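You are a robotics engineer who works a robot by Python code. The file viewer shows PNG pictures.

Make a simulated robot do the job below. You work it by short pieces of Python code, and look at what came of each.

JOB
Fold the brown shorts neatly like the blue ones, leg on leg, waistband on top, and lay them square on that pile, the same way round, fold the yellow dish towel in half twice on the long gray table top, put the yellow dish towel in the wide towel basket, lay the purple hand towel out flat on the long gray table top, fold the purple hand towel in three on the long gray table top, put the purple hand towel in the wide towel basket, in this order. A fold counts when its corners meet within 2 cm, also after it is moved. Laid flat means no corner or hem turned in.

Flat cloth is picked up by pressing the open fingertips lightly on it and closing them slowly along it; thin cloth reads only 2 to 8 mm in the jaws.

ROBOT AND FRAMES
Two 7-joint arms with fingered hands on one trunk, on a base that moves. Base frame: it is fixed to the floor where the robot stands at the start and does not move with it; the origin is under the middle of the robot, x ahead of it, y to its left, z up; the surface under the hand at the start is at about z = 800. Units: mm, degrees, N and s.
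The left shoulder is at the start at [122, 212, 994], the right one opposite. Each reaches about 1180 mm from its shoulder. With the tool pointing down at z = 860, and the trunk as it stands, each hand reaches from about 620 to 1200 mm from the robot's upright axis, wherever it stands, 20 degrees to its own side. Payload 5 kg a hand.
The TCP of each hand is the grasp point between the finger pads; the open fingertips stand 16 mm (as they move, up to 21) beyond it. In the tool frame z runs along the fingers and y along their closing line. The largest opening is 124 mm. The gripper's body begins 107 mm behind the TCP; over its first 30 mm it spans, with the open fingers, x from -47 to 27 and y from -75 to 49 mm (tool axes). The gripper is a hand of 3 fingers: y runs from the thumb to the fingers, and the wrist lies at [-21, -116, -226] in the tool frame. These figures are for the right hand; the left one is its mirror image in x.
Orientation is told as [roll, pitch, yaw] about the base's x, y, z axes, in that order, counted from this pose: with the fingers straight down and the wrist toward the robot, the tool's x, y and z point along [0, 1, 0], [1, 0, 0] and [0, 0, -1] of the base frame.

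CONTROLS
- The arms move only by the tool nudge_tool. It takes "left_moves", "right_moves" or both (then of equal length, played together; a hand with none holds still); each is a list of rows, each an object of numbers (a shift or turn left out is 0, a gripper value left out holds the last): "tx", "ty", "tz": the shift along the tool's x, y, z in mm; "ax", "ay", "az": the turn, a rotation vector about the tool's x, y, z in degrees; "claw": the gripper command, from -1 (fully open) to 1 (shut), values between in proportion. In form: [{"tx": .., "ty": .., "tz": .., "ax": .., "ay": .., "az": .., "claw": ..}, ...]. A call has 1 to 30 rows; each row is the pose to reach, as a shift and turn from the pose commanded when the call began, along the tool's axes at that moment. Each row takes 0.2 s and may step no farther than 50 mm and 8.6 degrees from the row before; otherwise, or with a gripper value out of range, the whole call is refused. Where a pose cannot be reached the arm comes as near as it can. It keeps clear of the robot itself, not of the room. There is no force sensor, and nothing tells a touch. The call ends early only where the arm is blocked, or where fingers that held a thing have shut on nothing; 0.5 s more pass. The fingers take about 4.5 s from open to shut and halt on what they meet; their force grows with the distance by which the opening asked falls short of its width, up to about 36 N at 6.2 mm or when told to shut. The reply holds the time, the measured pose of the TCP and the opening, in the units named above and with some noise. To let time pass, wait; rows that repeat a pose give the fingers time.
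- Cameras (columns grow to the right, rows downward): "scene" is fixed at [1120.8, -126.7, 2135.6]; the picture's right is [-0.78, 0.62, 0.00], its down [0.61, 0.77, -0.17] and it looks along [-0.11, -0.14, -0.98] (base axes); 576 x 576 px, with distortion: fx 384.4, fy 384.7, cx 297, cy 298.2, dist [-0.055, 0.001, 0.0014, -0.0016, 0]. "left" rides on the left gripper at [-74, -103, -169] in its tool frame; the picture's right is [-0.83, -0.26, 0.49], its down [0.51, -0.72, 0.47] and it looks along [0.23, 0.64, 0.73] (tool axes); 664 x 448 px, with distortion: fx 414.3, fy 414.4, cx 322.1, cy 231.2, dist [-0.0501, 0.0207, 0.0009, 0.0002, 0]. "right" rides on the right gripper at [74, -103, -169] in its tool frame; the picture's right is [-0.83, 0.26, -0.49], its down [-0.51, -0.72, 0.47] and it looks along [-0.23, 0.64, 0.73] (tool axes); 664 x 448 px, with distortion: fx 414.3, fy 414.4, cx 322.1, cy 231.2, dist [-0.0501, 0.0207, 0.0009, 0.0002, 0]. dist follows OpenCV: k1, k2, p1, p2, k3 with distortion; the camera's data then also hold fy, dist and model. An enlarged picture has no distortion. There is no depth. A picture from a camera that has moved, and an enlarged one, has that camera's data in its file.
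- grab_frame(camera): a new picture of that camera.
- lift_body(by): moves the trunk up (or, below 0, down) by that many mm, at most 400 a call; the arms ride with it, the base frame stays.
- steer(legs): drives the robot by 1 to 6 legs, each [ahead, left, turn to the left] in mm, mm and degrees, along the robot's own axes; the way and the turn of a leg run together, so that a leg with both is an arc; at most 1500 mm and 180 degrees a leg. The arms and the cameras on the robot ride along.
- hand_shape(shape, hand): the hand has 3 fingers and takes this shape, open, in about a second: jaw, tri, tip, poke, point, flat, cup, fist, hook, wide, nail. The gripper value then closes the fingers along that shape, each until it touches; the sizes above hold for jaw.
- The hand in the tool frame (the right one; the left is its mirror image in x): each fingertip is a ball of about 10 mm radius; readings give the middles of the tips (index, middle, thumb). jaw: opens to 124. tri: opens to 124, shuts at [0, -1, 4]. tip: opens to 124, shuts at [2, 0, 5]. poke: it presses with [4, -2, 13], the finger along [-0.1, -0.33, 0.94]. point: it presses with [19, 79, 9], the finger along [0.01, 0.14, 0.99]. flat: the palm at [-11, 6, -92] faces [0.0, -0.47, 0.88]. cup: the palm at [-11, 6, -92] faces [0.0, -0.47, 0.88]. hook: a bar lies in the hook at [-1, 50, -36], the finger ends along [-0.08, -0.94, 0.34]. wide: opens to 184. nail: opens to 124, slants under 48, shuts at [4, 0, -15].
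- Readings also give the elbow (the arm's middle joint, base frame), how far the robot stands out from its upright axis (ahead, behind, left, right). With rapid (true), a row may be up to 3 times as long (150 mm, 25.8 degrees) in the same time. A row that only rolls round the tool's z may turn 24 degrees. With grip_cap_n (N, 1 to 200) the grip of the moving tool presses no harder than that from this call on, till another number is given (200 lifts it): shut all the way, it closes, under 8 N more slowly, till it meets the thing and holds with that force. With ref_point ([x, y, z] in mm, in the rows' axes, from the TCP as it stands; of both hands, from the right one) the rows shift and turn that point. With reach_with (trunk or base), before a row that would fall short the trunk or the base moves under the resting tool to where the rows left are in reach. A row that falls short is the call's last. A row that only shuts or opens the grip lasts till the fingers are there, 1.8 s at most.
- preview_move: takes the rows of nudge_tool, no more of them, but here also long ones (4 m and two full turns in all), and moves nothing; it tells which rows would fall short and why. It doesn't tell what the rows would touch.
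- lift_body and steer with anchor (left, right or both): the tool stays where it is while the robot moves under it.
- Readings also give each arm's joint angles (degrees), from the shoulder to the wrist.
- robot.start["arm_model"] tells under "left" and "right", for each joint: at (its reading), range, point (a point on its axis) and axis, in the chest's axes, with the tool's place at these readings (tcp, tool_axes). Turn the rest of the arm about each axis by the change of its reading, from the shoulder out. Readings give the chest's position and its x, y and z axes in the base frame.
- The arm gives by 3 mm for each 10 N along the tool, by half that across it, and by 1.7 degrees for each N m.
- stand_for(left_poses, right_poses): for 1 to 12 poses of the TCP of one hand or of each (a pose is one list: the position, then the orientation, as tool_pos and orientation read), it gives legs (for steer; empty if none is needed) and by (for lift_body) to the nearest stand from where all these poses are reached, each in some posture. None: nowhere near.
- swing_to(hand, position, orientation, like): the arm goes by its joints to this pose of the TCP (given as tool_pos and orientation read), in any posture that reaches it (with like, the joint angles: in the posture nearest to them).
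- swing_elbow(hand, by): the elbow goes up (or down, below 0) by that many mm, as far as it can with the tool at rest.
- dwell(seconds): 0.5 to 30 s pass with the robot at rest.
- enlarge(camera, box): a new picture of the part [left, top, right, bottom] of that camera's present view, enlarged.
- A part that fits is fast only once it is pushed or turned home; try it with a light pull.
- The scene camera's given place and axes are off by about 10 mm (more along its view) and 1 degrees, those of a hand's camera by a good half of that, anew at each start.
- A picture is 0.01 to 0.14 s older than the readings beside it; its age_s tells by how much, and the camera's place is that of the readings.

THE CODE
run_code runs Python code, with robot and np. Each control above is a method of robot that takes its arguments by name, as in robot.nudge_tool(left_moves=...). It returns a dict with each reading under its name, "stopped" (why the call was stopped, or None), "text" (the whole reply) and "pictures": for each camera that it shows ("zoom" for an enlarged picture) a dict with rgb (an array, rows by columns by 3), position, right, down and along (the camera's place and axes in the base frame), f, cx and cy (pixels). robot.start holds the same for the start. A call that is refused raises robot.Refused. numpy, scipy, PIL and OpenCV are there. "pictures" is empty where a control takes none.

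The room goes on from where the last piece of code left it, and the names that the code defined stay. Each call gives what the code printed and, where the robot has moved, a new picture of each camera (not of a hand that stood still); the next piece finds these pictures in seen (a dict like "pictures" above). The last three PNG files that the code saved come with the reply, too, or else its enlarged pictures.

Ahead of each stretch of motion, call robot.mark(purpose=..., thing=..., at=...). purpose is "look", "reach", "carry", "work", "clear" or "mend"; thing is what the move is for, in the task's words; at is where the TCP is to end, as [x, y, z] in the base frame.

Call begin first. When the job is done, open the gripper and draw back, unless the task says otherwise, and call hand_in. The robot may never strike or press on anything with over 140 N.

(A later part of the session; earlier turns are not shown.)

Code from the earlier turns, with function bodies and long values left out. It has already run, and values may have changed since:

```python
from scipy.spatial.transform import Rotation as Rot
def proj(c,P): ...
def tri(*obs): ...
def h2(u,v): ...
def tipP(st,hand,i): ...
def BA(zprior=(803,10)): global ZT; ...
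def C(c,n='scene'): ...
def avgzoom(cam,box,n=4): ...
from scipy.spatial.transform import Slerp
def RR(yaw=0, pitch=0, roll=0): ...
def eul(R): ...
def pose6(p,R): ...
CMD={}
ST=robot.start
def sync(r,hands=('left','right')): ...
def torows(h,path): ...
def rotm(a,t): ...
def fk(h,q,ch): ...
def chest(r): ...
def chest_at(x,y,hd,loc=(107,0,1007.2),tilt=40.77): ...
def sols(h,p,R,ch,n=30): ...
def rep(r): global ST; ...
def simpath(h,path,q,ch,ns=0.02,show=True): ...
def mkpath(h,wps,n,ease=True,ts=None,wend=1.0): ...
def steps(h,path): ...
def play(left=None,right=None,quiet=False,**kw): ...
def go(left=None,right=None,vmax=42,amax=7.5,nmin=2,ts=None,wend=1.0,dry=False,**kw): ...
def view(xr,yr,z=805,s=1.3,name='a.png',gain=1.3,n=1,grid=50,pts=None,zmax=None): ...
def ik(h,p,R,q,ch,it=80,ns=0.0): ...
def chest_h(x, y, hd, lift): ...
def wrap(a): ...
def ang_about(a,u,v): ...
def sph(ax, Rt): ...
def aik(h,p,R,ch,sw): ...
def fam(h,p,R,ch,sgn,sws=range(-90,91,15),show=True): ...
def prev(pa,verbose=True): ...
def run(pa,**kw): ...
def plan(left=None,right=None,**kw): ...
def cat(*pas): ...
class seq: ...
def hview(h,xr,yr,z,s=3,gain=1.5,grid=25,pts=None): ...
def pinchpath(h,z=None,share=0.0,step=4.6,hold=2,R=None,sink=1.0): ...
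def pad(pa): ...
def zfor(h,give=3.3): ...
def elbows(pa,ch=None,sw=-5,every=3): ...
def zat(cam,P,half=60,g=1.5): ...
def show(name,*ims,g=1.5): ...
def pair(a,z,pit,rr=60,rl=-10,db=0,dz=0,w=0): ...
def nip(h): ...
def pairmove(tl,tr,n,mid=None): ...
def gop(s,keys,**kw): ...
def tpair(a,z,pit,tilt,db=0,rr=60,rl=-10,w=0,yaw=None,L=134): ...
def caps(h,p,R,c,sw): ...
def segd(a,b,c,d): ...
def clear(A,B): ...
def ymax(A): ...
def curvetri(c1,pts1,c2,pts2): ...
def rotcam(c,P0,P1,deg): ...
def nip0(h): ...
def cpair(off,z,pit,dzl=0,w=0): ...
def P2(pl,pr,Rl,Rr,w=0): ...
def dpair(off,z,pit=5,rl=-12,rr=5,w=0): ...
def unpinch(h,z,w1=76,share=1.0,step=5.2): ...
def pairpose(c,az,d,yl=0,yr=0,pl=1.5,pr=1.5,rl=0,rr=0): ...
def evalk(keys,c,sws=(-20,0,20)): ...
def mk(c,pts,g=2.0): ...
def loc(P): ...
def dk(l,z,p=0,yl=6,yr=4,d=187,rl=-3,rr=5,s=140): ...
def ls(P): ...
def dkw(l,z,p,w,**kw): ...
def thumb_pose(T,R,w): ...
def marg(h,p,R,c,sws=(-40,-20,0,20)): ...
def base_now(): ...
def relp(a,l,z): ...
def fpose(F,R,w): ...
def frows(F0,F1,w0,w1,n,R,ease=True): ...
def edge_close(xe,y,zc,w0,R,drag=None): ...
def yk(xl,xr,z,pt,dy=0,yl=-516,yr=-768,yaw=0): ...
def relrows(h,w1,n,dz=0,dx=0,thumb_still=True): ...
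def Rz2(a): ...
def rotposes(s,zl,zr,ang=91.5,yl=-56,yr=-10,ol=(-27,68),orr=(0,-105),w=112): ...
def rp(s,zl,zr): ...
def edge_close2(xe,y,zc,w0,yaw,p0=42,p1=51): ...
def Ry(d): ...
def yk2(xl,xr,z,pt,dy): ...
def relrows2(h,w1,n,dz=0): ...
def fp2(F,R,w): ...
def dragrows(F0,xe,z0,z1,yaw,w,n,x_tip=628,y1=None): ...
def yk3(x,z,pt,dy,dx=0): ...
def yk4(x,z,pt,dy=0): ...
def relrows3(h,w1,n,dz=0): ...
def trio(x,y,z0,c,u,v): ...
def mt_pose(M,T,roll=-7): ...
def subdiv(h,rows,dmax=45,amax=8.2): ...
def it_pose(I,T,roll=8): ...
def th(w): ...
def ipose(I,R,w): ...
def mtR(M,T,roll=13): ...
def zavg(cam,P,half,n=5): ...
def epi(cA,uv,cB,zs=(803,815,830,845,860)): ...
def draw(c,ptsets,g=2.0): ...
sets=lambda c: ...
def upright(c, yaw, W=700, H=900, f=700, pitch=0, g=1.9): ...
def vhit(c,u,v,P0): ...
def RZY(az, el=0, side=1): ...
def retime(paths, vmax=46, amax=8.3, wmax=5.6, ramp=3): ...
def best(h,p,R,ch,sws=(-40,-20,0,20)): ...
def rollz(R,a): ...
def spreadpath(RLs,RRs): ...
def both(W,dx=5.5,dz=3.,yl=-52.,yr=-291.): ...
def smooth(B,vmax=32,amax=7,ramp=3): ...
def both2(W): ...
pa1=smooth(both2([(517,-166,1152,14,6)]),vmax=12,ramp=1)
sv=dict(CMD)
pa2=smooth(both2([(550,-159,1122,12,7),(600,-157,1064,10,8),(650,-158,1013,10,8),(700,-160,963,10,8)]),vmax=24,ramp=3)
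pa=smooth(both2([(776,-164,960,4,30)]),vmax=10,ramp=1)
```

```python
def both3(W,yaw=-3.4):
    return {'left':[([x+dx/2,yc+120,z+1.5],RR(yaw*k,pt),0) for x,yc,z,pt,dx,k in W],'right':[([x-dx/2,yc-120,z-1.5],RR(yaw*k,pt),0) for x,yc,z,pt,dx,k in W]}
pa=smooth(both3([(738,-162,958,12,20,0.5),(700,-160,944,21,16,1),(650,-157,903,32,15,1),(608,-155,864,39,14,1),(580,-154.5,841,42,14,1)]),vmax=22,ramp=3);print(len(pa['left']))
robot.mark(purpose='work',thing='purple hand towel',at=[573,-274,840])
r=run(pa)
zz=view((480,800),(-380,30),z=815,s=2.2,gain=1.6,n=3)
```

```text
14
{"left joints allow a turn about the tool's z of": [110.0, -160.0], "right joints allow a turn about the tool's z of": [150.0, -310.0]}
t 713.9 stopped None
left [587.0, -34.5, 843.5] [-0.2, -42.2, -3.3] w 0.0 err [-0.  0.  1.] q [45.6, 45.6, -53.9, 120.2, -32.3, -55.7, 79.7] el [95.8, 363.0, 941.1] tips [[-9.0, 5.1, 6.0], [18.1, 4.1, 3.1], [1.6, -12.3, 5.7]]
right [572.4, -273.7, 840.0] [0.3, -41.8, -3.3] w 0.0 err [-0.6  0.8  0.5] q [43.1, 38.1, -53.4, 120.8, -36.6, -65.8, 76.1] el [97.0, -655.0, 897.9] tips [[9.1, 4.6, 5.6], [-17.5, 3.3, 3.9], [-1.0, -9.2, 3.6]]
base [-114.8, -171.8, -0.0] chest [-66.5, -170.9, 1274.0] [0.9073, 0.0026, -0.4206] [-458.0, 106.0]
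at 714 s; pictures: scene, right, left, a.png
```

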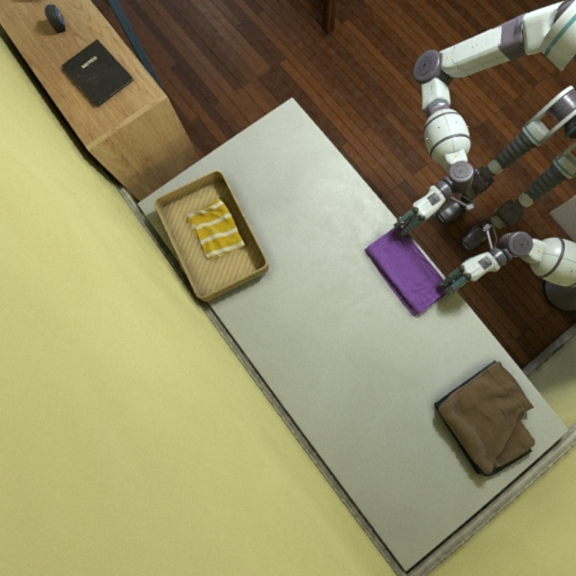

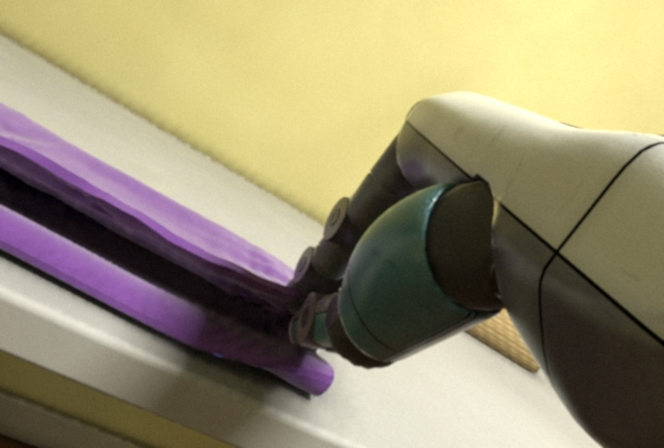

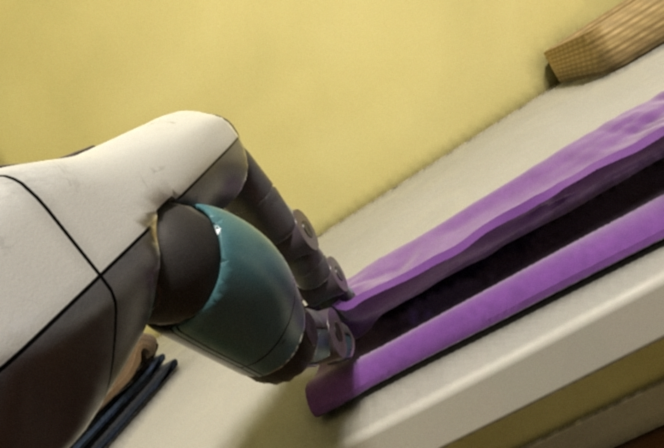

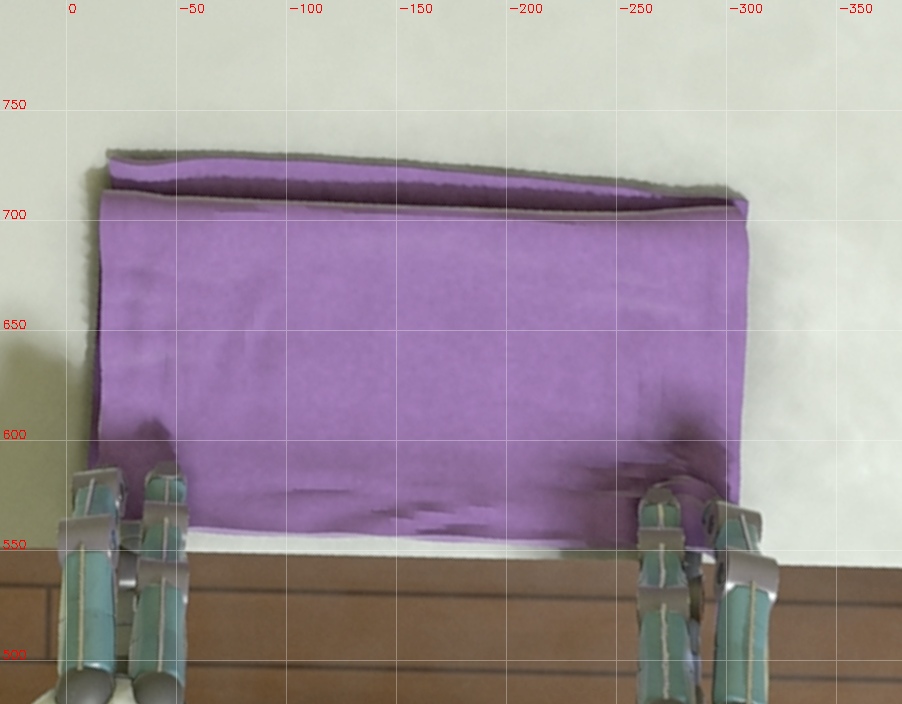

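```python
rows={}
for h,sg in (('left',1),('right',-1)):
    p,R,_=CMD[h];T=p+R@np.array([0,-10.5,3.5]);o=[]
    for w in (5.5,11,16.5,22,27.5): o.append(thumb_pose(T,R,w))
    Rn=RR(-2,44,0);sl=Slerp([0,1],Rot.from_matrix([R,Rn]))
    for dx,dy,dz,w,a in [(-5,0,1,33,0),(-14,0,1,38.5,0),(-28,0,1,44,0.1),(-43,0,2,49.5,0.3),(-55,0,3,55,0.6),(-60,0,4,60.5,1)]:
        o.append(thumb_pose(T+np.array([dx,sg*dy,dz]),sl(a).as_matrix(),w))
    rows[h]=o
robot.mark(purpose='clear',thing='purple hand towel',at=[round(v) for v in rows['right'][-1][0]])
r=run(rows);r=robot.dwell(seconds=1.5)
zz=view((480,800),(-380,30),z=812,s=2.2,gain=1.6,n=3)
```

```text
{"left joints allow a turn about the tool's z of": [120.0, -140.0], "right joints allow a turn about the tool's z of": [150.0, -310.0]}
t 717.2 stopped None
left [547.8, -35.2, 868.2] [0.1, -44.0, -2.1] w 59.5 err [-0.6 -0.1  0.5] q [42.2, 46.9, -53.2, 126.5, -35.6, -60.5, 79.1] el [75.1, 371.1, 940.1] tips [[-8.8, 40.2, 5.0], [15.4, 39.3, 4.6], [0.0, -41.4, 3.2]]
right [534.1, -274.7, 865.6] [0.0, -44.1, -2.1] w 58.2 err [-0.3  0.4  0.9] q [40.8, 40.7, -54.0, 126.9, -39.6, -67.9, 76.1] el [77.9, -672.2, 904.0] tips [[9.6, 39.1, 5.2], [-16.0, 40.4, 5.3], [-0.6, -40.7, 3.2]]
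base [-114.8, -171.8, -0.0] chest [-66.5, -170.9, 1274.2] [0.9074, 0.0025, -0.4203] [-458.0, 106.0]
at 719 s; pictures: scene, right, left, a.png
```

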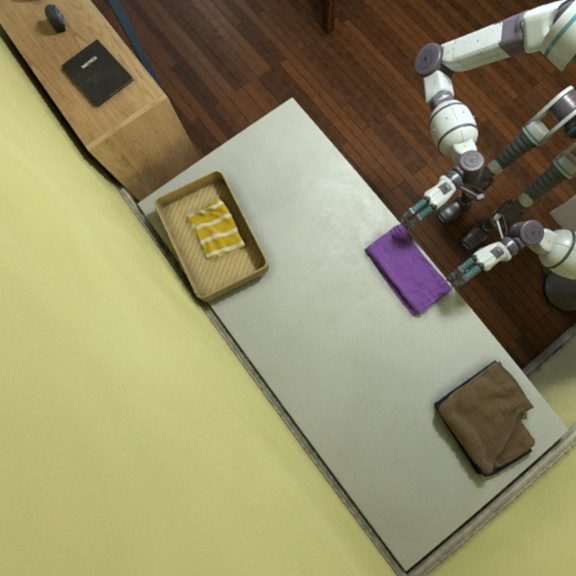

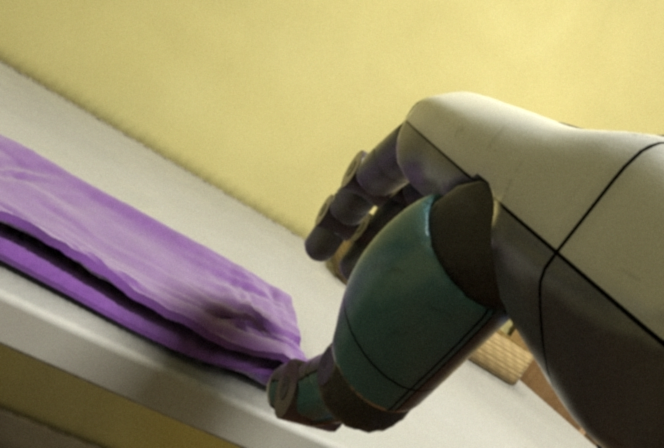

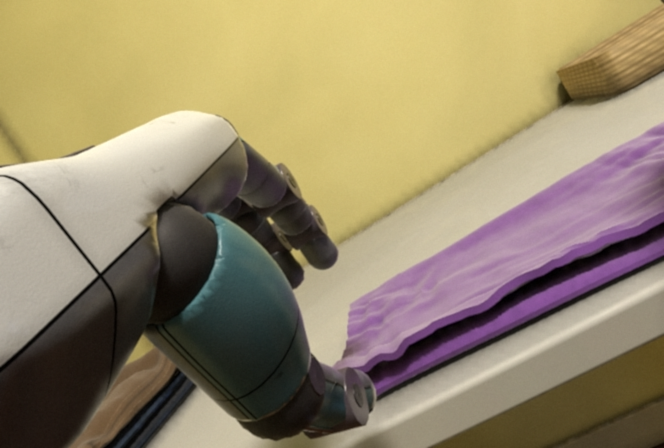

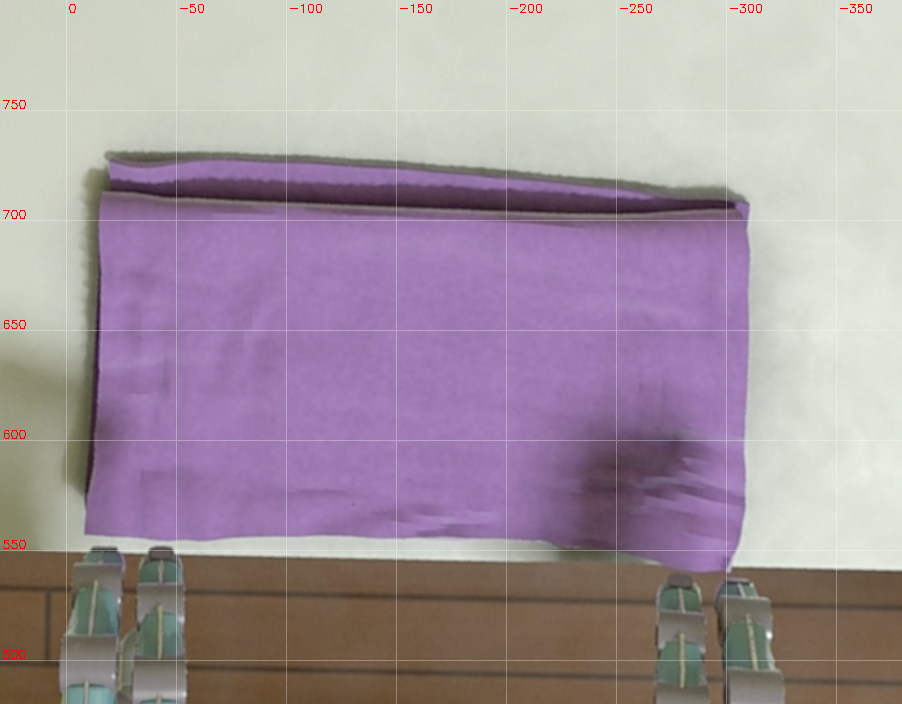

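```python
z3=zat('left',[565,-45,815],60);z4=zat('right',[550,-270,815],60);show('b.png',z3,z4,g=1.6)
z1=zavg('scene',[718,-25,812],12,4);z2=zavg('scene',[705,-300,812],12,4);show('c.png',z1,z2,g=1.6)
zz=view((900,1300),(-930,-450),z=815,s=2,gain=1.3,n=3)
```

```text
at 719 s; pictures: b.png, c.png, a.png
```

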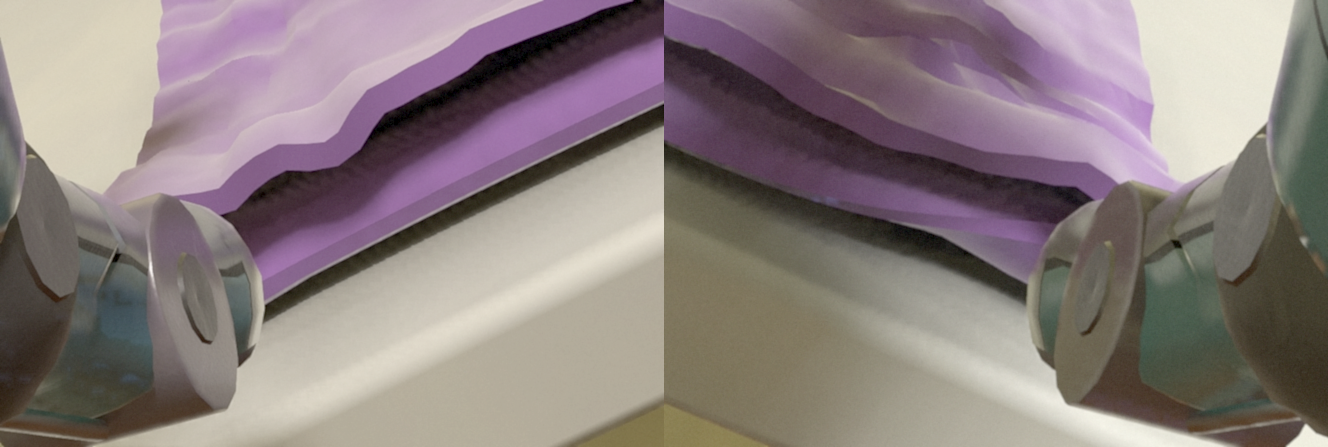

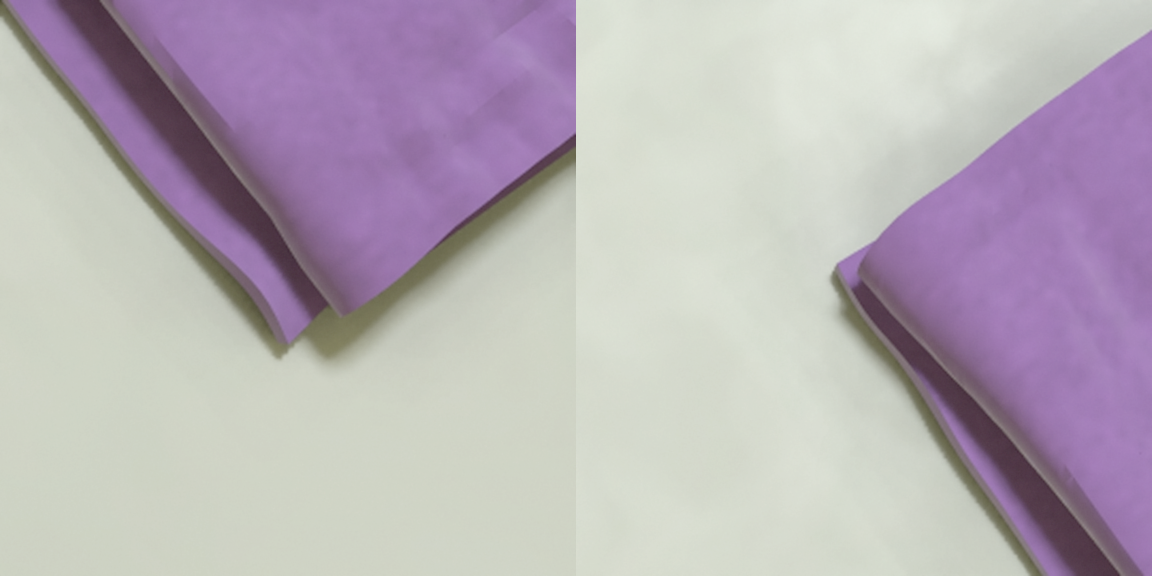

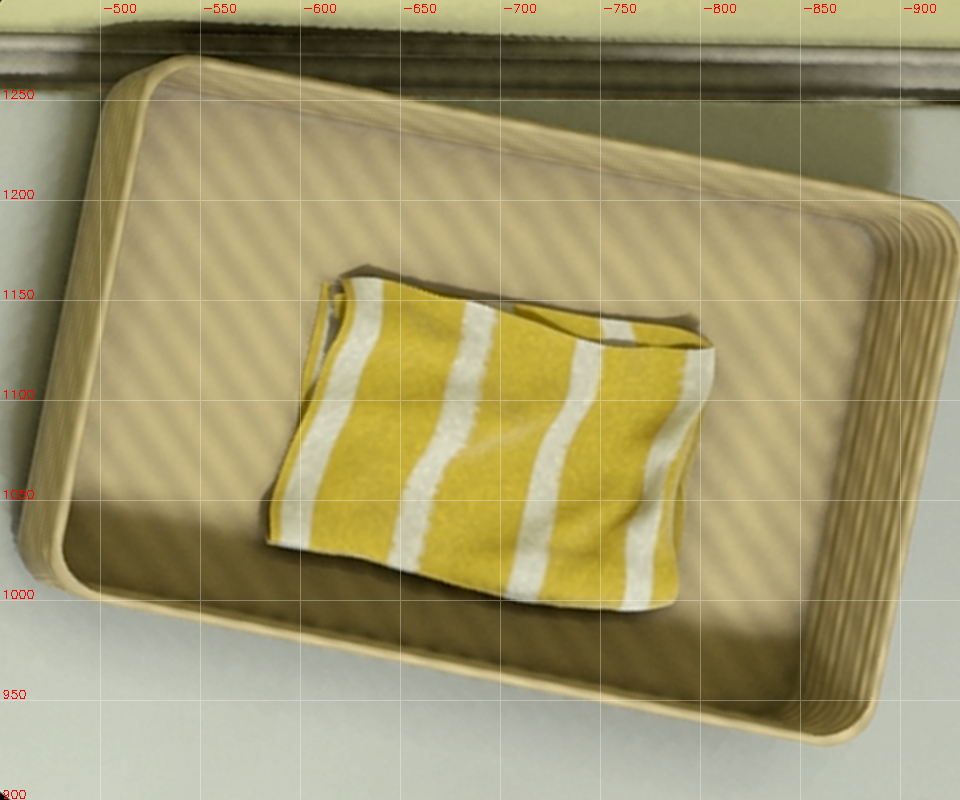

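```python
Y={'left':-39.,'right':-263.};X0={'left':608.,'right':600.5};XE={'left':553.,'right':545.5};ZP={'left':815.,'right':812.};ZC={'left':822.5,'right':819.5}
rows={}
for h in ('left','right'):
    p,R,w=CMD[h];F=p+R@np.array([0,w/2+10,4.8]);R42=RR(-2,42)
    o=[];F1=np.array([X0[h],Y[h],ZP[h]])
    for a,b,w_ in [(0.05,0.02,66),(0.15,0.1,71.5),(0.35,0.25,77),(0.62,0.45,82.5),(0.87,0.66,86),(1,0.83,86),(1,0.94,86),(1,1,86)]:
        o.append(fpose([F[0]+(F1[0]-F[0])*a,F[1]+(F1[1]-F[1])*a,F[2]+(F1[2]-F[2])*b],RR(-2,44-2*a),w_))
    print(h,[(q[0]+q[1]@np.array([0,-(q[2]/2+10.5),3.5])).round()[[0,2]] for q in o])
    o+=frows(F1,[XE[h],Y[h],ZP[h]],86,86,7,R42)
    rows[h]=o
robot.mark(purpose='reach',thing='folded purple hand towel',at=[round(v) for v in rows['right'][-1][0]])
r=run(rows)
zz=view((480,800),(-380,30),z=812,s=2.2,gain=1.6,n=3)
```

```text
left [array([519., 832.]), array([517., 822.]), array([518., 807.]), array([521., 788.]), array([525., 771.]), array([528., 758.]), array([528., 749.]), array([528., 745.])]
right [array([505., 829.]), array([504., 819.]), array([507., 804.]), array([511., 785.]), array([516., 768.]), array([521., 755.]), array([521., 746.]), array([521., 742.])]
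{"left joints allow a turn about the tool's z of": [120.0, -180.0], "right joints allow a turn about the tool's z of": [170.0, -310.0]}
t 722.2 stopped None
left [510.7, -37.6, 785.9] [0.3, -42.7, -2.2] w 83.6 err [ 0.3 -0.1  2.8] q [35.9, 45.8, -55.7, 121.9, -45.6, -58.3, 86.1] el [37.8, 364.0, 920.9] tips [[-8.7, 52.3, 5.2], [14.6, 52.1, 5.5], [1.2, -54.2, 2.8]]
right [502.2, -260.9, 783.8] [-0.1, -42.7, -2.1] w 86.6 err [-0.7  0.6  3.7] q [35.6, 38.8, -57.3, 121.3, -48.3, -65.7, 82.6] el [45.0, -658.2, 883.9] tips [[8.2, 51.9, 5.3], [-15.2, 52.1, 4.7], [0.5, -53.6, 2.9]]
base [-114.8, -171.8, -0.0] chest [-67.2, -170.7, 1273.7] [0.9074, 0.0025, -0.4203] [-458.0, 106.0]
at 722 s; pictures: scene, right, left, a.png
```

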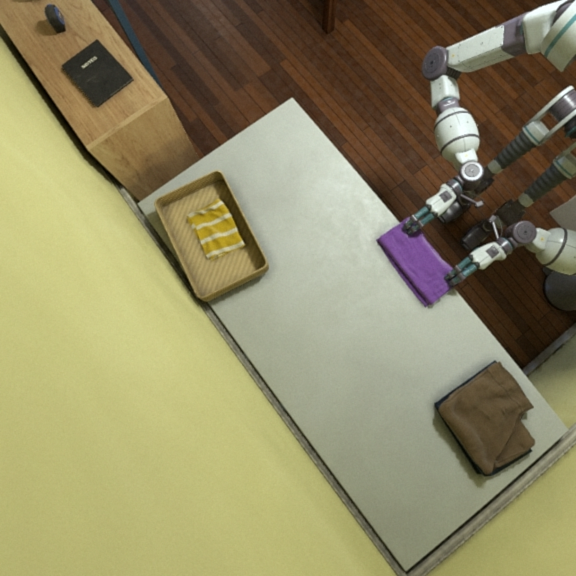

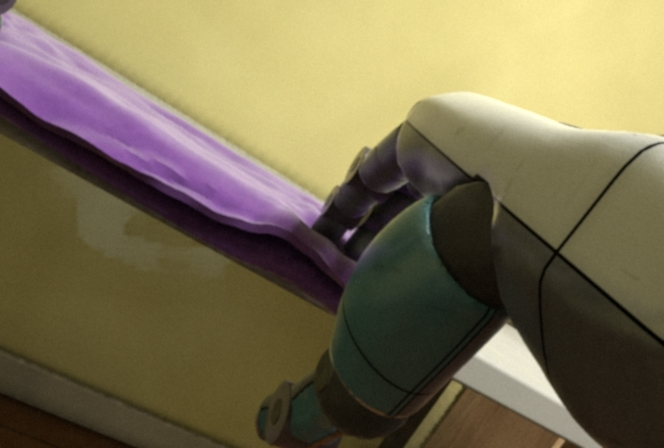

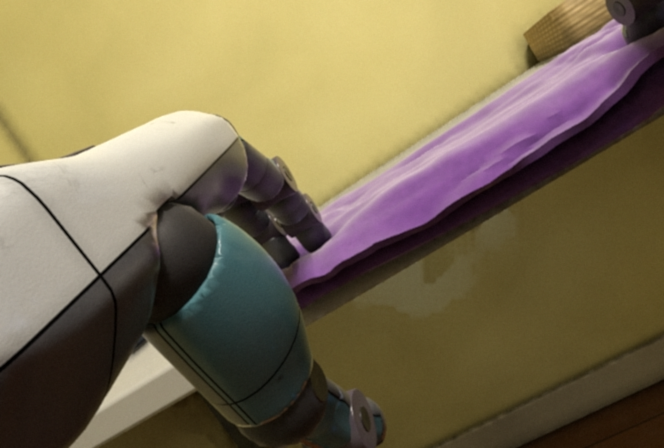

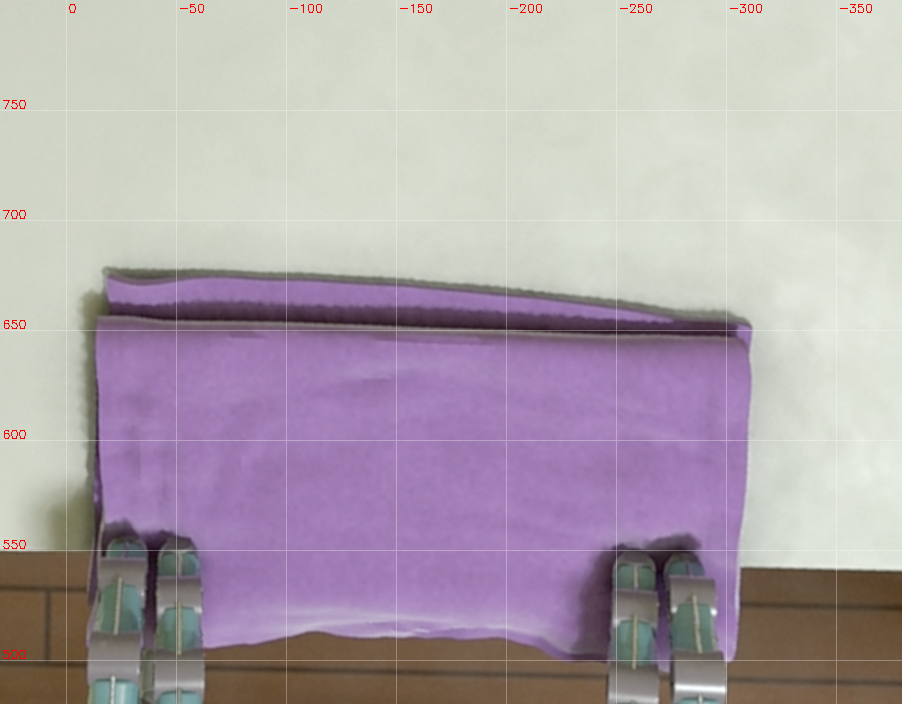

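```python
z3=zat('left',[525,-60,795],70);z4=zat('right',[515,-245,795],70)
def drawp(c,sets):
    return draw(c,[[tuple(proj(c,p)) for p in s] for s in sets],g=2.2)
sl_=[[[x,y,z] for y in (-40,-70,-100)] for x,z in [(545,802),(515,802),(520,785)]];sr_=[[[x,y,z] for y in (-268,-238,-208)] for x,z in [(539.5,802),(505,802),(512,785)]]
show('b.png',drawp(z3,sl_),drawp(z4,sr_))
print(z3['position'],z4['position'])
for h in ('left',):
    print([(round(q[2]),*(q[0]+q[1]@np.array([0,-(q[2]/2+10.5),3.5])).round()[[0,2]]) for q in edge_close2(550,Y[h],ZC[h],86,-2)])
```

```text
[ 311.87 -102.69  845.35] [ 307.54 -184.86  840.34]
[(84, np.float64(476.0), np.float64(753.0)), (79, np.float64(481.0), np.float64(756.0)), (73, np.float64(486.0), np.float64(758.0)), (68, np.float64(491.0), np.float64(761.0)), (63, np.float64(496.0), np.float64(764.0)), (58, np.float64(501.0), np.float64(767.0)), (52, np.float64(505.0), np.float64(770.0)), (47, np.float64(510.0), np.float64(773.0)), (42, np.float64(515.0), np.float64(776.0)), (36, np.float64(521.0), np.float64(780.0)), (31, np.float64(526.0), np.float64(783.0)), (26, np.float64(530.0), np.float64(787.0)), (20, np.float64(532.0), np.float64(792.0)), (15, np.float64(534.0), np.float64(796.0)), (10, np.float64(535.0), np.float64(800.0)), (5, np.float64(536.0), np.float64(804.0)), (0, np.float64(536.0), np.float64(807.0)), (0, np.float64(536.0), np.float64(807.0)), (0, np.float64(536.0), np.float64(807.0))]
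at 722 s; pictures: b.png
```

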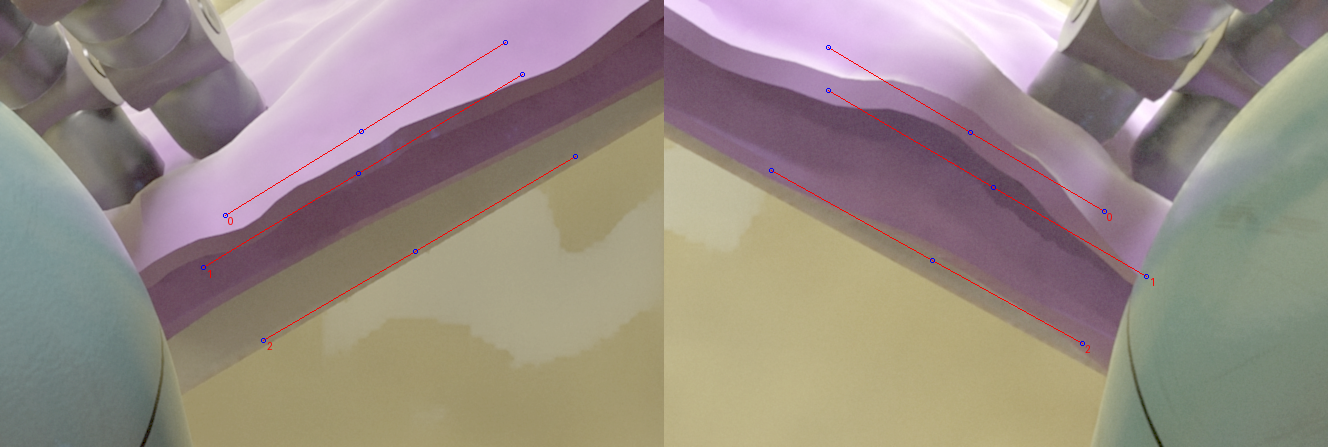

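```python
def edge_close3(xe,y,z0,zc,w0,yaw,p0=42,p1=57,p2=52):
    rows=[];ws=list(np.arange(w0-3,0,-5.4))+[0,0,0]
    for i,w in enumerate(ws):
        dx=np.interp(w,[0,8,18,30,44,80],[0,4,8,10,7,3]);pt=np.interp(w,[0,15,42,w0],[p2,p1,p1,p0]);z=np.interp(w,[w0-25,w0],[zc,z0+2])
        rows.append(fpose([xe+dx,y,z],RR(yaw,pt),max(w,0)))
    return rows
rows={'left':edge_close3(550,Y['left'],ZP['left'],ZC['left'],86,-2,p1=55),'right':edge_close3(544,Y['right'],ZP['right'],ZC['right'],86,-2,p1=58)}
print([(round(q[2]),*[int(v) for v in (q[0]+q[1]@np.array([0,-(q[2]/2+10.5),3.5])).round()[[0,2]]]) for q in rows['right']])
r=run(rows)
z3=zat('left',CMD['left'][0],80);z4=zat('right',CMD['right'][0],80);show('b.png',z3,z4,g=1.9)
zz=view((480,800),(-380,30),z=812,s=2.2,gain=1.6,n=2)
```

```text
[(83, 471, 745), (78, 477, 747), (72, 484, 750), (67, 490, 753), (61, 496, 757), (56, 503, 759), (51, 508, 762), (45, 514, 765), (40, 519, 769), (34, 523, 774), (29, 527, 778), (24, 528, 783), (18, 530, 787), (13, 531, 792), (7, 531, 797), (2, 530, 802), (0, 530, 804), (0, 530, 804), (0, 530, 804)]
{"left joints allow a turn about the tool's z of": [310.0, -190.0], "right joints allow a turn about the tool's z of": [170.0, -300.0]}
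t 726.7 stopped None
left [539.5, -38.8, 818.5] [0.2, -52.0, -2.2] w 0.0 err [-0.6 -0.1  0.9] q [36.2, 44.3, -54.4, 119.4, -56.5, -56.0, 92.1] el [41.9, 354.1, 914.0] tips [[-6.0, 8.2, 5.3], [16.8, 7.0, 5.0], [0.7, -14.1, 4.2]]
right [533.3, -262.2, 816.2] [0.1, -52.2, -2.1] w 2.8 err [-0.8  0.5  1.6] q [36.4, 37.8, -56.3, 118.5, -58.3, -62.7, 87.8] el [52.1, -652.1, 882.0] tips [[6.0, 7.9, 5.4], [-15.1, 10.0, 5.5], [-0.9, -16.0, 3.5]]
base [-114.8, -171.8, -0.0] chest [-66.9, -170.7, 1274.1] [0.9075, 0.0026, -0.42] [-458.0, 106.0]
at 727 s; pictures: scene, right, left, b.png, a.png
```

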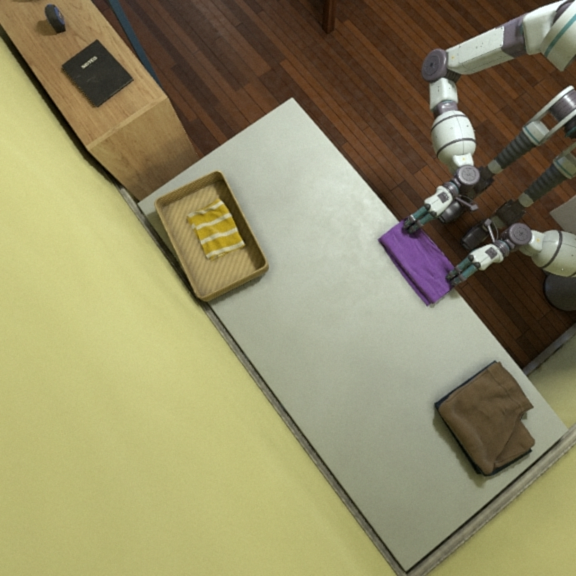

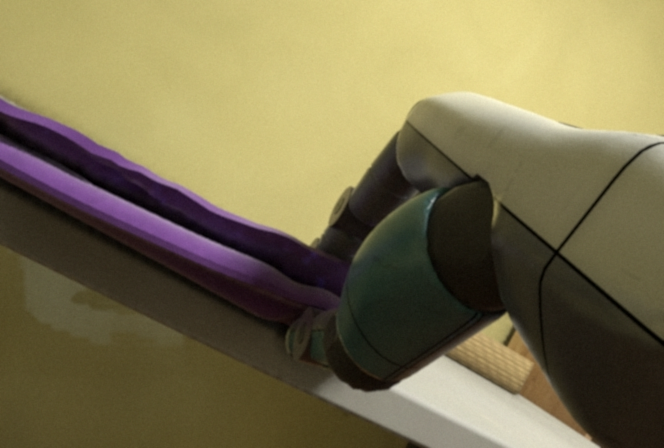

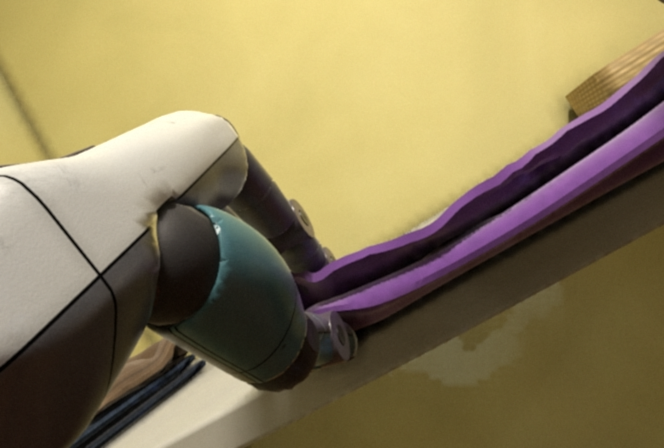

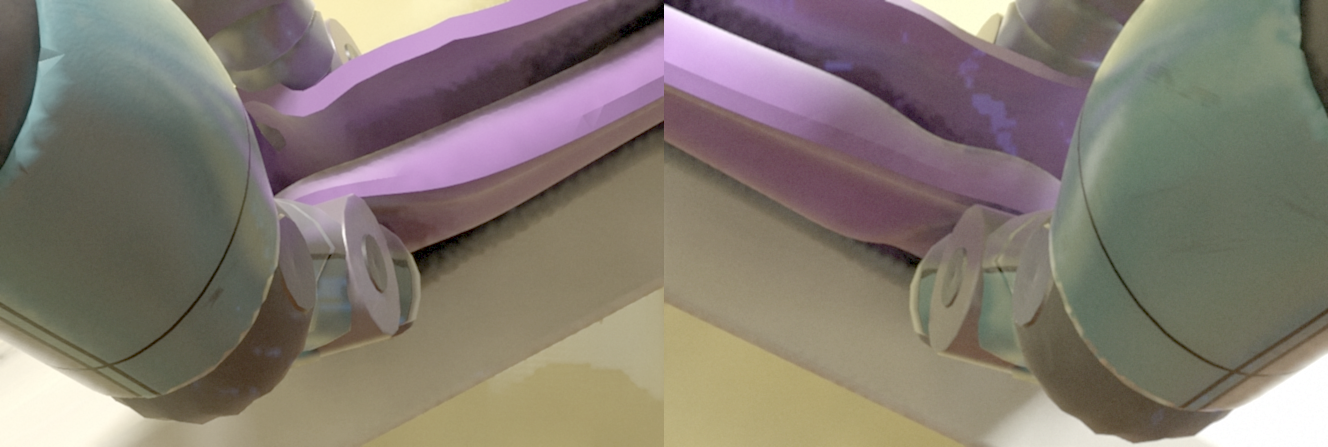

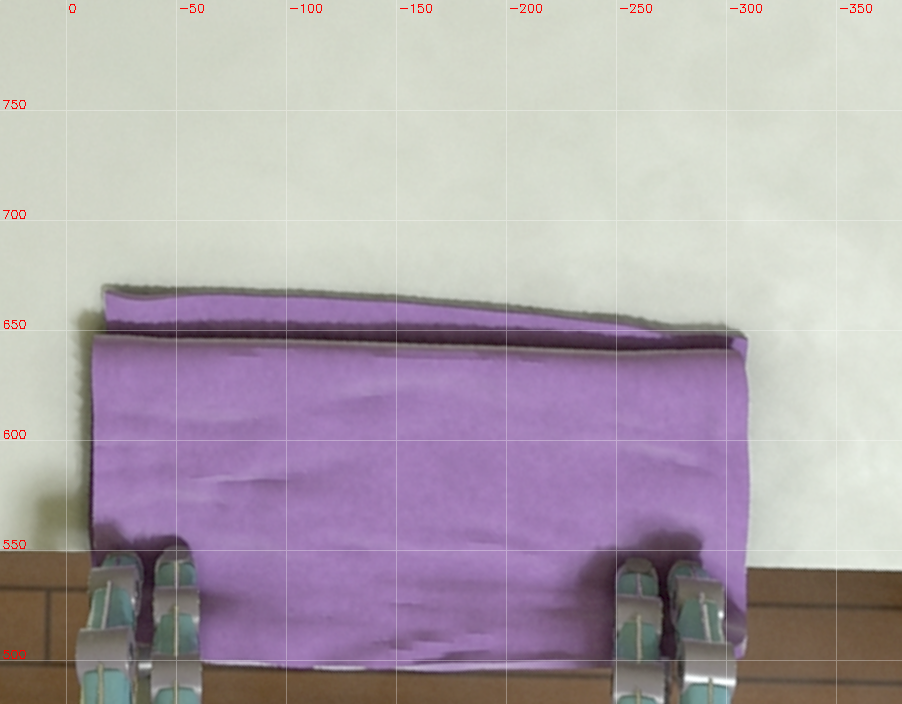

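```python
B={}
for h in ('left','right'):
    p,R,w=CMD[h]
    B[h]=[(p+np.array([dx,0,dz]),RR(-2,pt),0) for dx,dz,pt in [(-3,12,50),(6,55,38),(40,125,22),(75,215,15)]]
pa=smooth(B,vmax=28,ramp=4);print(len(pa['left']))
robot.mark(purpose='carry',thing='folded purple hand towel',at=[1040,-790,855])
r=run(pa)
zs=zat('scene',[610,-150,960],55);show('a.png',zs,g=1.6)
```

```text
12
{"left joints allow a turn about the tool's z of": [240.0, -40.0], "right joints allow a turn about the tool's z of": [30.0, -240.0]}
t 730.0 stopped None
left [613.7, -38.7, 1033.1] [0.0, -15.2, -2.1] w 0.0 err [-1.4 -0.   0.5] q [73.2, 41.5, -45.9, 123.9, 25.3, -87.5, 53.3] el [246.9, 340.2, 1034.0] tips [[-8.3, 8.7, 5.8], [13.7, 5.3, 4.2], [0.7, -13.8, 3.7]]
right [608.1, -262.4, 1030.3] [0.2, -15.1, -2.1] w 0.0 err [-1.   0.3  0.7] q [68.4, 31.2, -41.2, 123.8, 15.8, -96.8, 50.8] el [263.0, -609.0, 978.0] tips [[8.5, 6.2, 5.1], [-15.8, 8.4, 3.9], [0.3, -16.8, 4.0]]
base [-114.8, -171.8, -0.0] chest [-66.6, -170.6, 1273.9] [0.9071, 0.0026, -0.4208] [-458.0, 106.0]
at 731 s; pictures: scene, right, left, a.png
```

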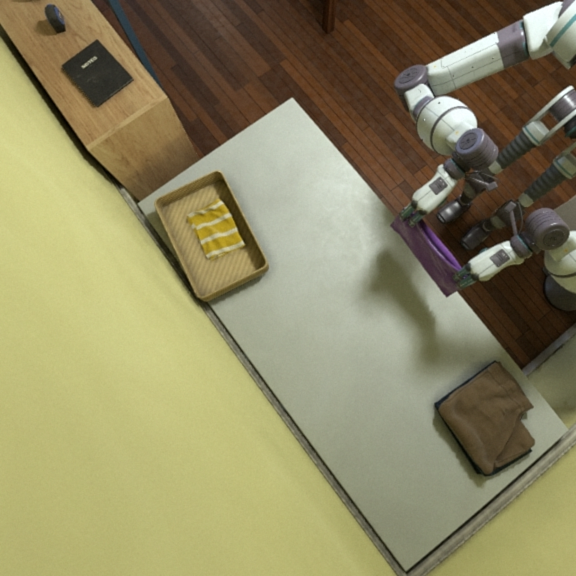

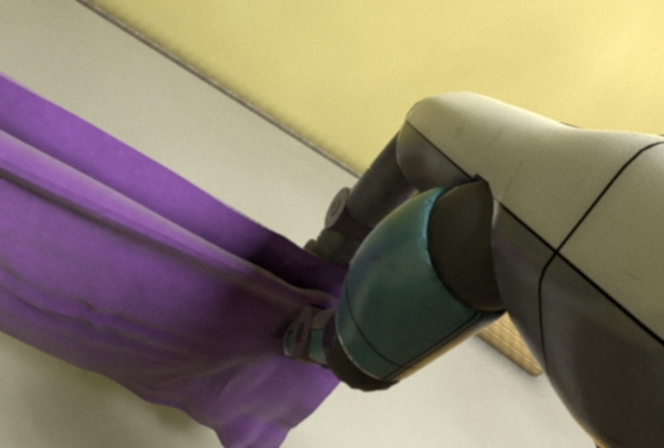

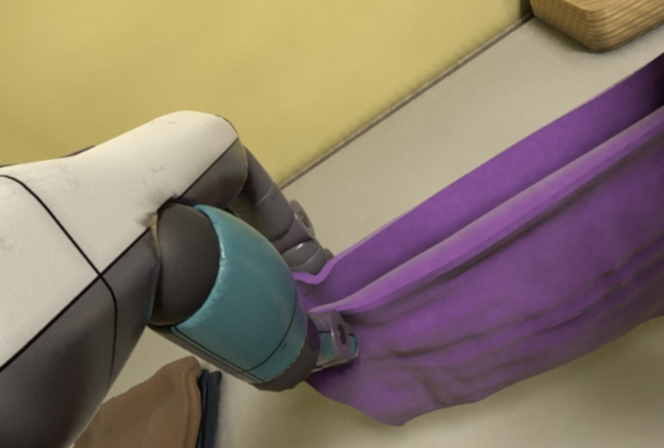

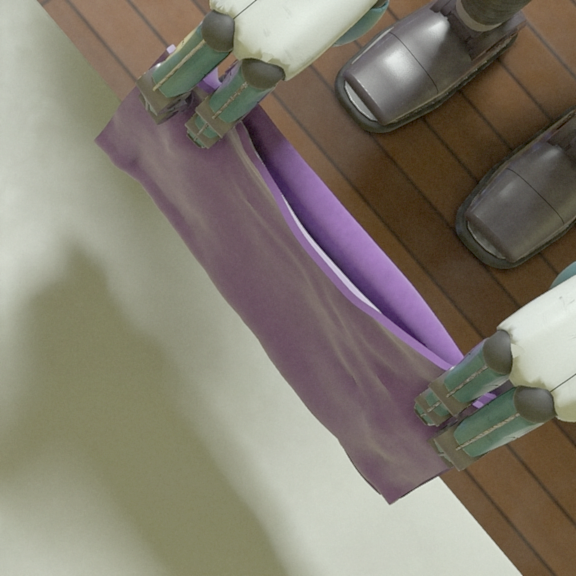

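```python
r=robot.steer(legs=[[314,-358,-9.5]]);sync(r);rep(r)
zs=zat('scene',[1000,-670,900],70);show('a.png',zs,g=1.5)
```

```text
t 735.1 stopped None
left [906.7, -560.6, 1032.7] [0.0, -15.2, -12.5] w 0.0 err [0. 0. 0.] q [73.1, 41.5, -45.9, 123.9, 25.3, -87.6, 53.3] el [613.9, -121.8, 1034.0] tips [[-8.3, 8.7, 5.8], [13.7, 5.3, 4.2], [-0.5, -13.5, 4.2]]
right [860.3, -779.9, 1029.8] [0.3, -15.1, -12.5] w 0.0 err [0. 0. 0.] q [68.4, 31.1, -41.2, 123.8, 15.8, -96.8, 50.8] el [458.0, -1057.8, 979.0] tips [[8.5, 6.2, 5.1], [-15.8, 8.4, 3.9], [-0.7, -16.0, 4.2]]
base [163.4, -560.4, -10.0] chest [213.8, -567.5, 1274.0] [0.8925, -0.1616, -0.4212] [-458.0, 106.0]
at 736 s; pictures: scene, right, left, a.png
```

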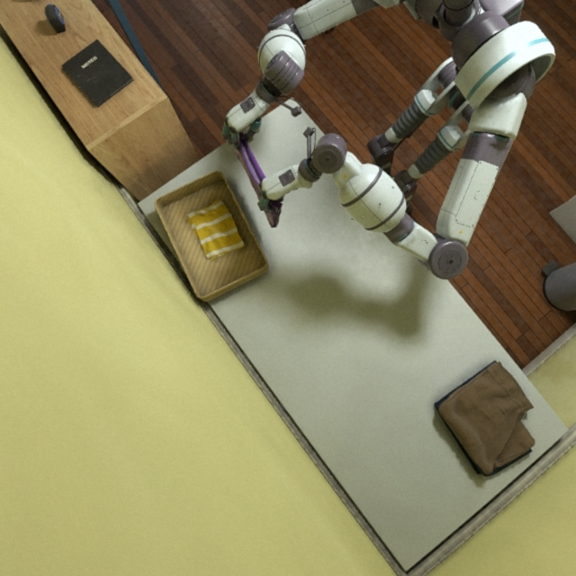

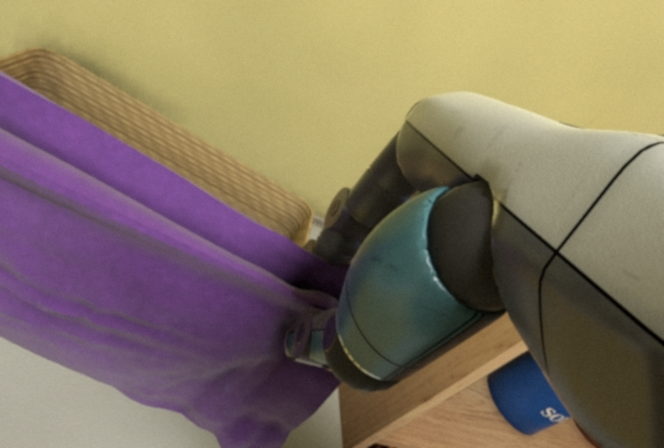

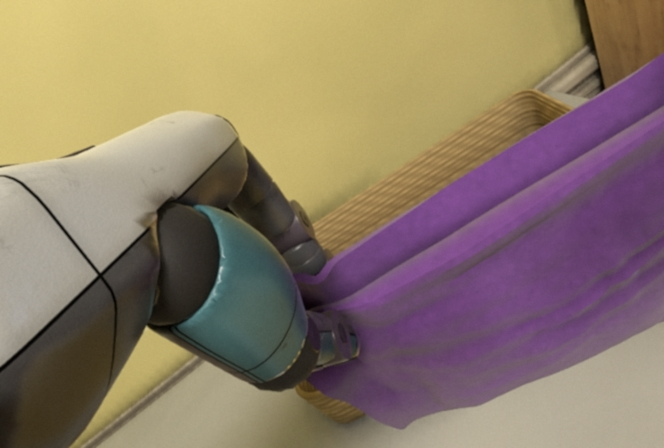

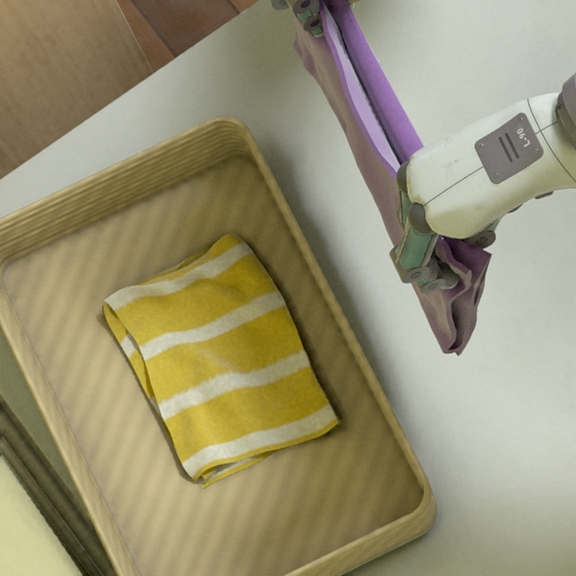

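```python
cl=C(robot.grab_frame(camera='left')['pictures']['left'],'left')
Pb,res=tri((zs,458,352),(cl,403,427));print(Pb,res,Pb-CMD['left'][0])
bc=np.array([1105,-683.]);a_=np.radians(-11);bu=np.array([np.cos(a_),np.sin(a_)]);bv=np.array([-np.sin(a_),np.cos(a_)])
def BP(u,v,z): return np.r_[bc+bu*u+bv*v,z]
def UV(P): d=np.array(P[:2])-bc;return np.round([d@bu,d@bv],1)
print(UV(CMD['left'][0]),UV(CMD['right'][0]),UV(Pb))
vc=4.
Wp=[(-110,1025,15),(0,1005,14),(65,980,14),(86,958,14),(78,943,15),(52,929,17),(30,914,20),(8,894,24),(-11,873,28),(-22,860,30)]
B={'left':[(BP(u+1,vc+112.5,z+1.5),RR(-12,pt),0) for u,z,pt in Wp],'right':[(BP(u-1,vc-112.5,z-1.5),RR(-12,pt),0) for u,z,pt in Wp]}
pa1=smooth({h:B[h][:4] for h in B},vmax=36,ramp=3)
sv=dict(CMD)
for h in pa1: CMD[h]=pa1[h][-1]
pa2=smooth({h:B[h][4:] for h in B},vmax=15,ramp=2)
CMD.update(sv)
pa={h:pa1[h]+pa2[h] for h in pa1};print(len(pa1['left']),len(pa['left']));prev(pa);ch=chest(ST);elbows(pa,sw=-15)
for p,R,w in pa['right'][::4]:
    c_=caps('right',p,R,ch,-15);print(c_['seg'][1][0].round(),c_['seg'][1][1].round())
```

```text
[ 919.28 -541.79  892.22] [3.3, 3.3] [  12.58   18.81 -140.48]
[-218.    82.3] [-221.7 -141.8] [-209.2  103.2]
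12 23
23 rows: every row is in reach
left (margin, elbow y) [(21, -80), (34, -97), (51, -148), (54, -217), (52, -237), (56, -201), (59, -170), (54, -148), (53, -146)]
right (margin, elbow y) [(21, -1140), (34, -1105), (43, -1066), (46, -1014), (44, -996), (48, -1023), (51, -1043), (53, -1054), (53, -1055)]
[  483. -1141.  1139.] [ 700. -763. 1217.]
[  539. -1091.  1149.] [ 820. -755. 1210.]
[  585. -1034.  1155.] [ 948. -782. 1184.]
[ 604. -997. 1143.] [ 996. -791. 1139.]
[  570. -1031.  1107.] [ 934. -779. 1091.]
[  534. -1052.  1066.] [ 870. -766. 1023.]
at 737 s; pictures: scene
```

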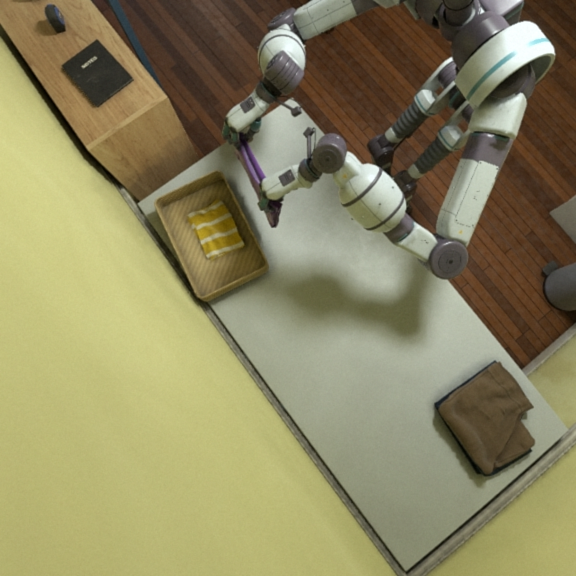

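```python
Wp=[(-110,1028,15),(0,1010,14),(62,986,14),(81,966,14),(72,951,15),(48,938,17),(26,921,20),(5,899,24),(-13,877,28),(-23,863,30)]
B={'left':[(BP(u+1,vc+112.5,z+1.5),RR(-12,pt),0) for u,z,pt in Wp],'right':[(BP(u-1,vc-112.5,z-1.5),RR(-12,pt),0) for u,z,pt in Wp]}
pa1=smooth({h:B[h][:4] for h in B},vmax=36,ramp=3)
sv=dict(CMD)
for h in pa1: CMD[h]=pa1[h][-1]
pa2=smooth({h:B[h][4:] for h in B},vmax=15,ramp=2)
CMD.update(sv)
pa={h:pa1[h]+pa2[h] for h in pa1}
robot.mark(purpose='carry',thing='folded purple hand towel',at=[round(v) for v in pa['right'][-1][0]])
r=run(pa)
zz=view((950,1280),(-900,-480),z=818,s=2.3,gain=1.5,n=3)
```

```text
{"left joints allow a turn about the tool's z of": [50.0, -100.0], "right joints allow a turn about the tool's z of": [170.0, -70.0]}
t 741.9 stopped None
left [1105.4, -564.3, 864.5] [0.0, -29.8, -11.9] w 0.0 err [-0.2  0.1  0. ] q [64.6, 32.1, -46.4, 90.6, 1.0, -48.3, 52.9] el [593.0, -185.1, 959.1] tips [[-8.3, 8.7, 5.8], [13.5, 6.2, 5.1], [-0.5, -13.5, 4.2]]
right [1060.8, -784.6, 862.5] [-0.2, -30.0, -11.8] w 0.0 err [0.1 0.3 1. ] q [64.4, 21.5, -47.0, 89.1, -9.1, -56.9, 55.9] el [470.1, -982.0, 930.1] tips [[8.5, 6.2, 5.1], [-14.0, 7.8, 5.4], [-0.7, -16.0, 4.2]]
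base [163.4, -560.5, -10.0] chest [213.4, -567.2, 1274.0] [0.8926, -0.1616, -0.4208] [-458.0, 106.0]
at 742 s; pictures: scene, right, left, a.png
```

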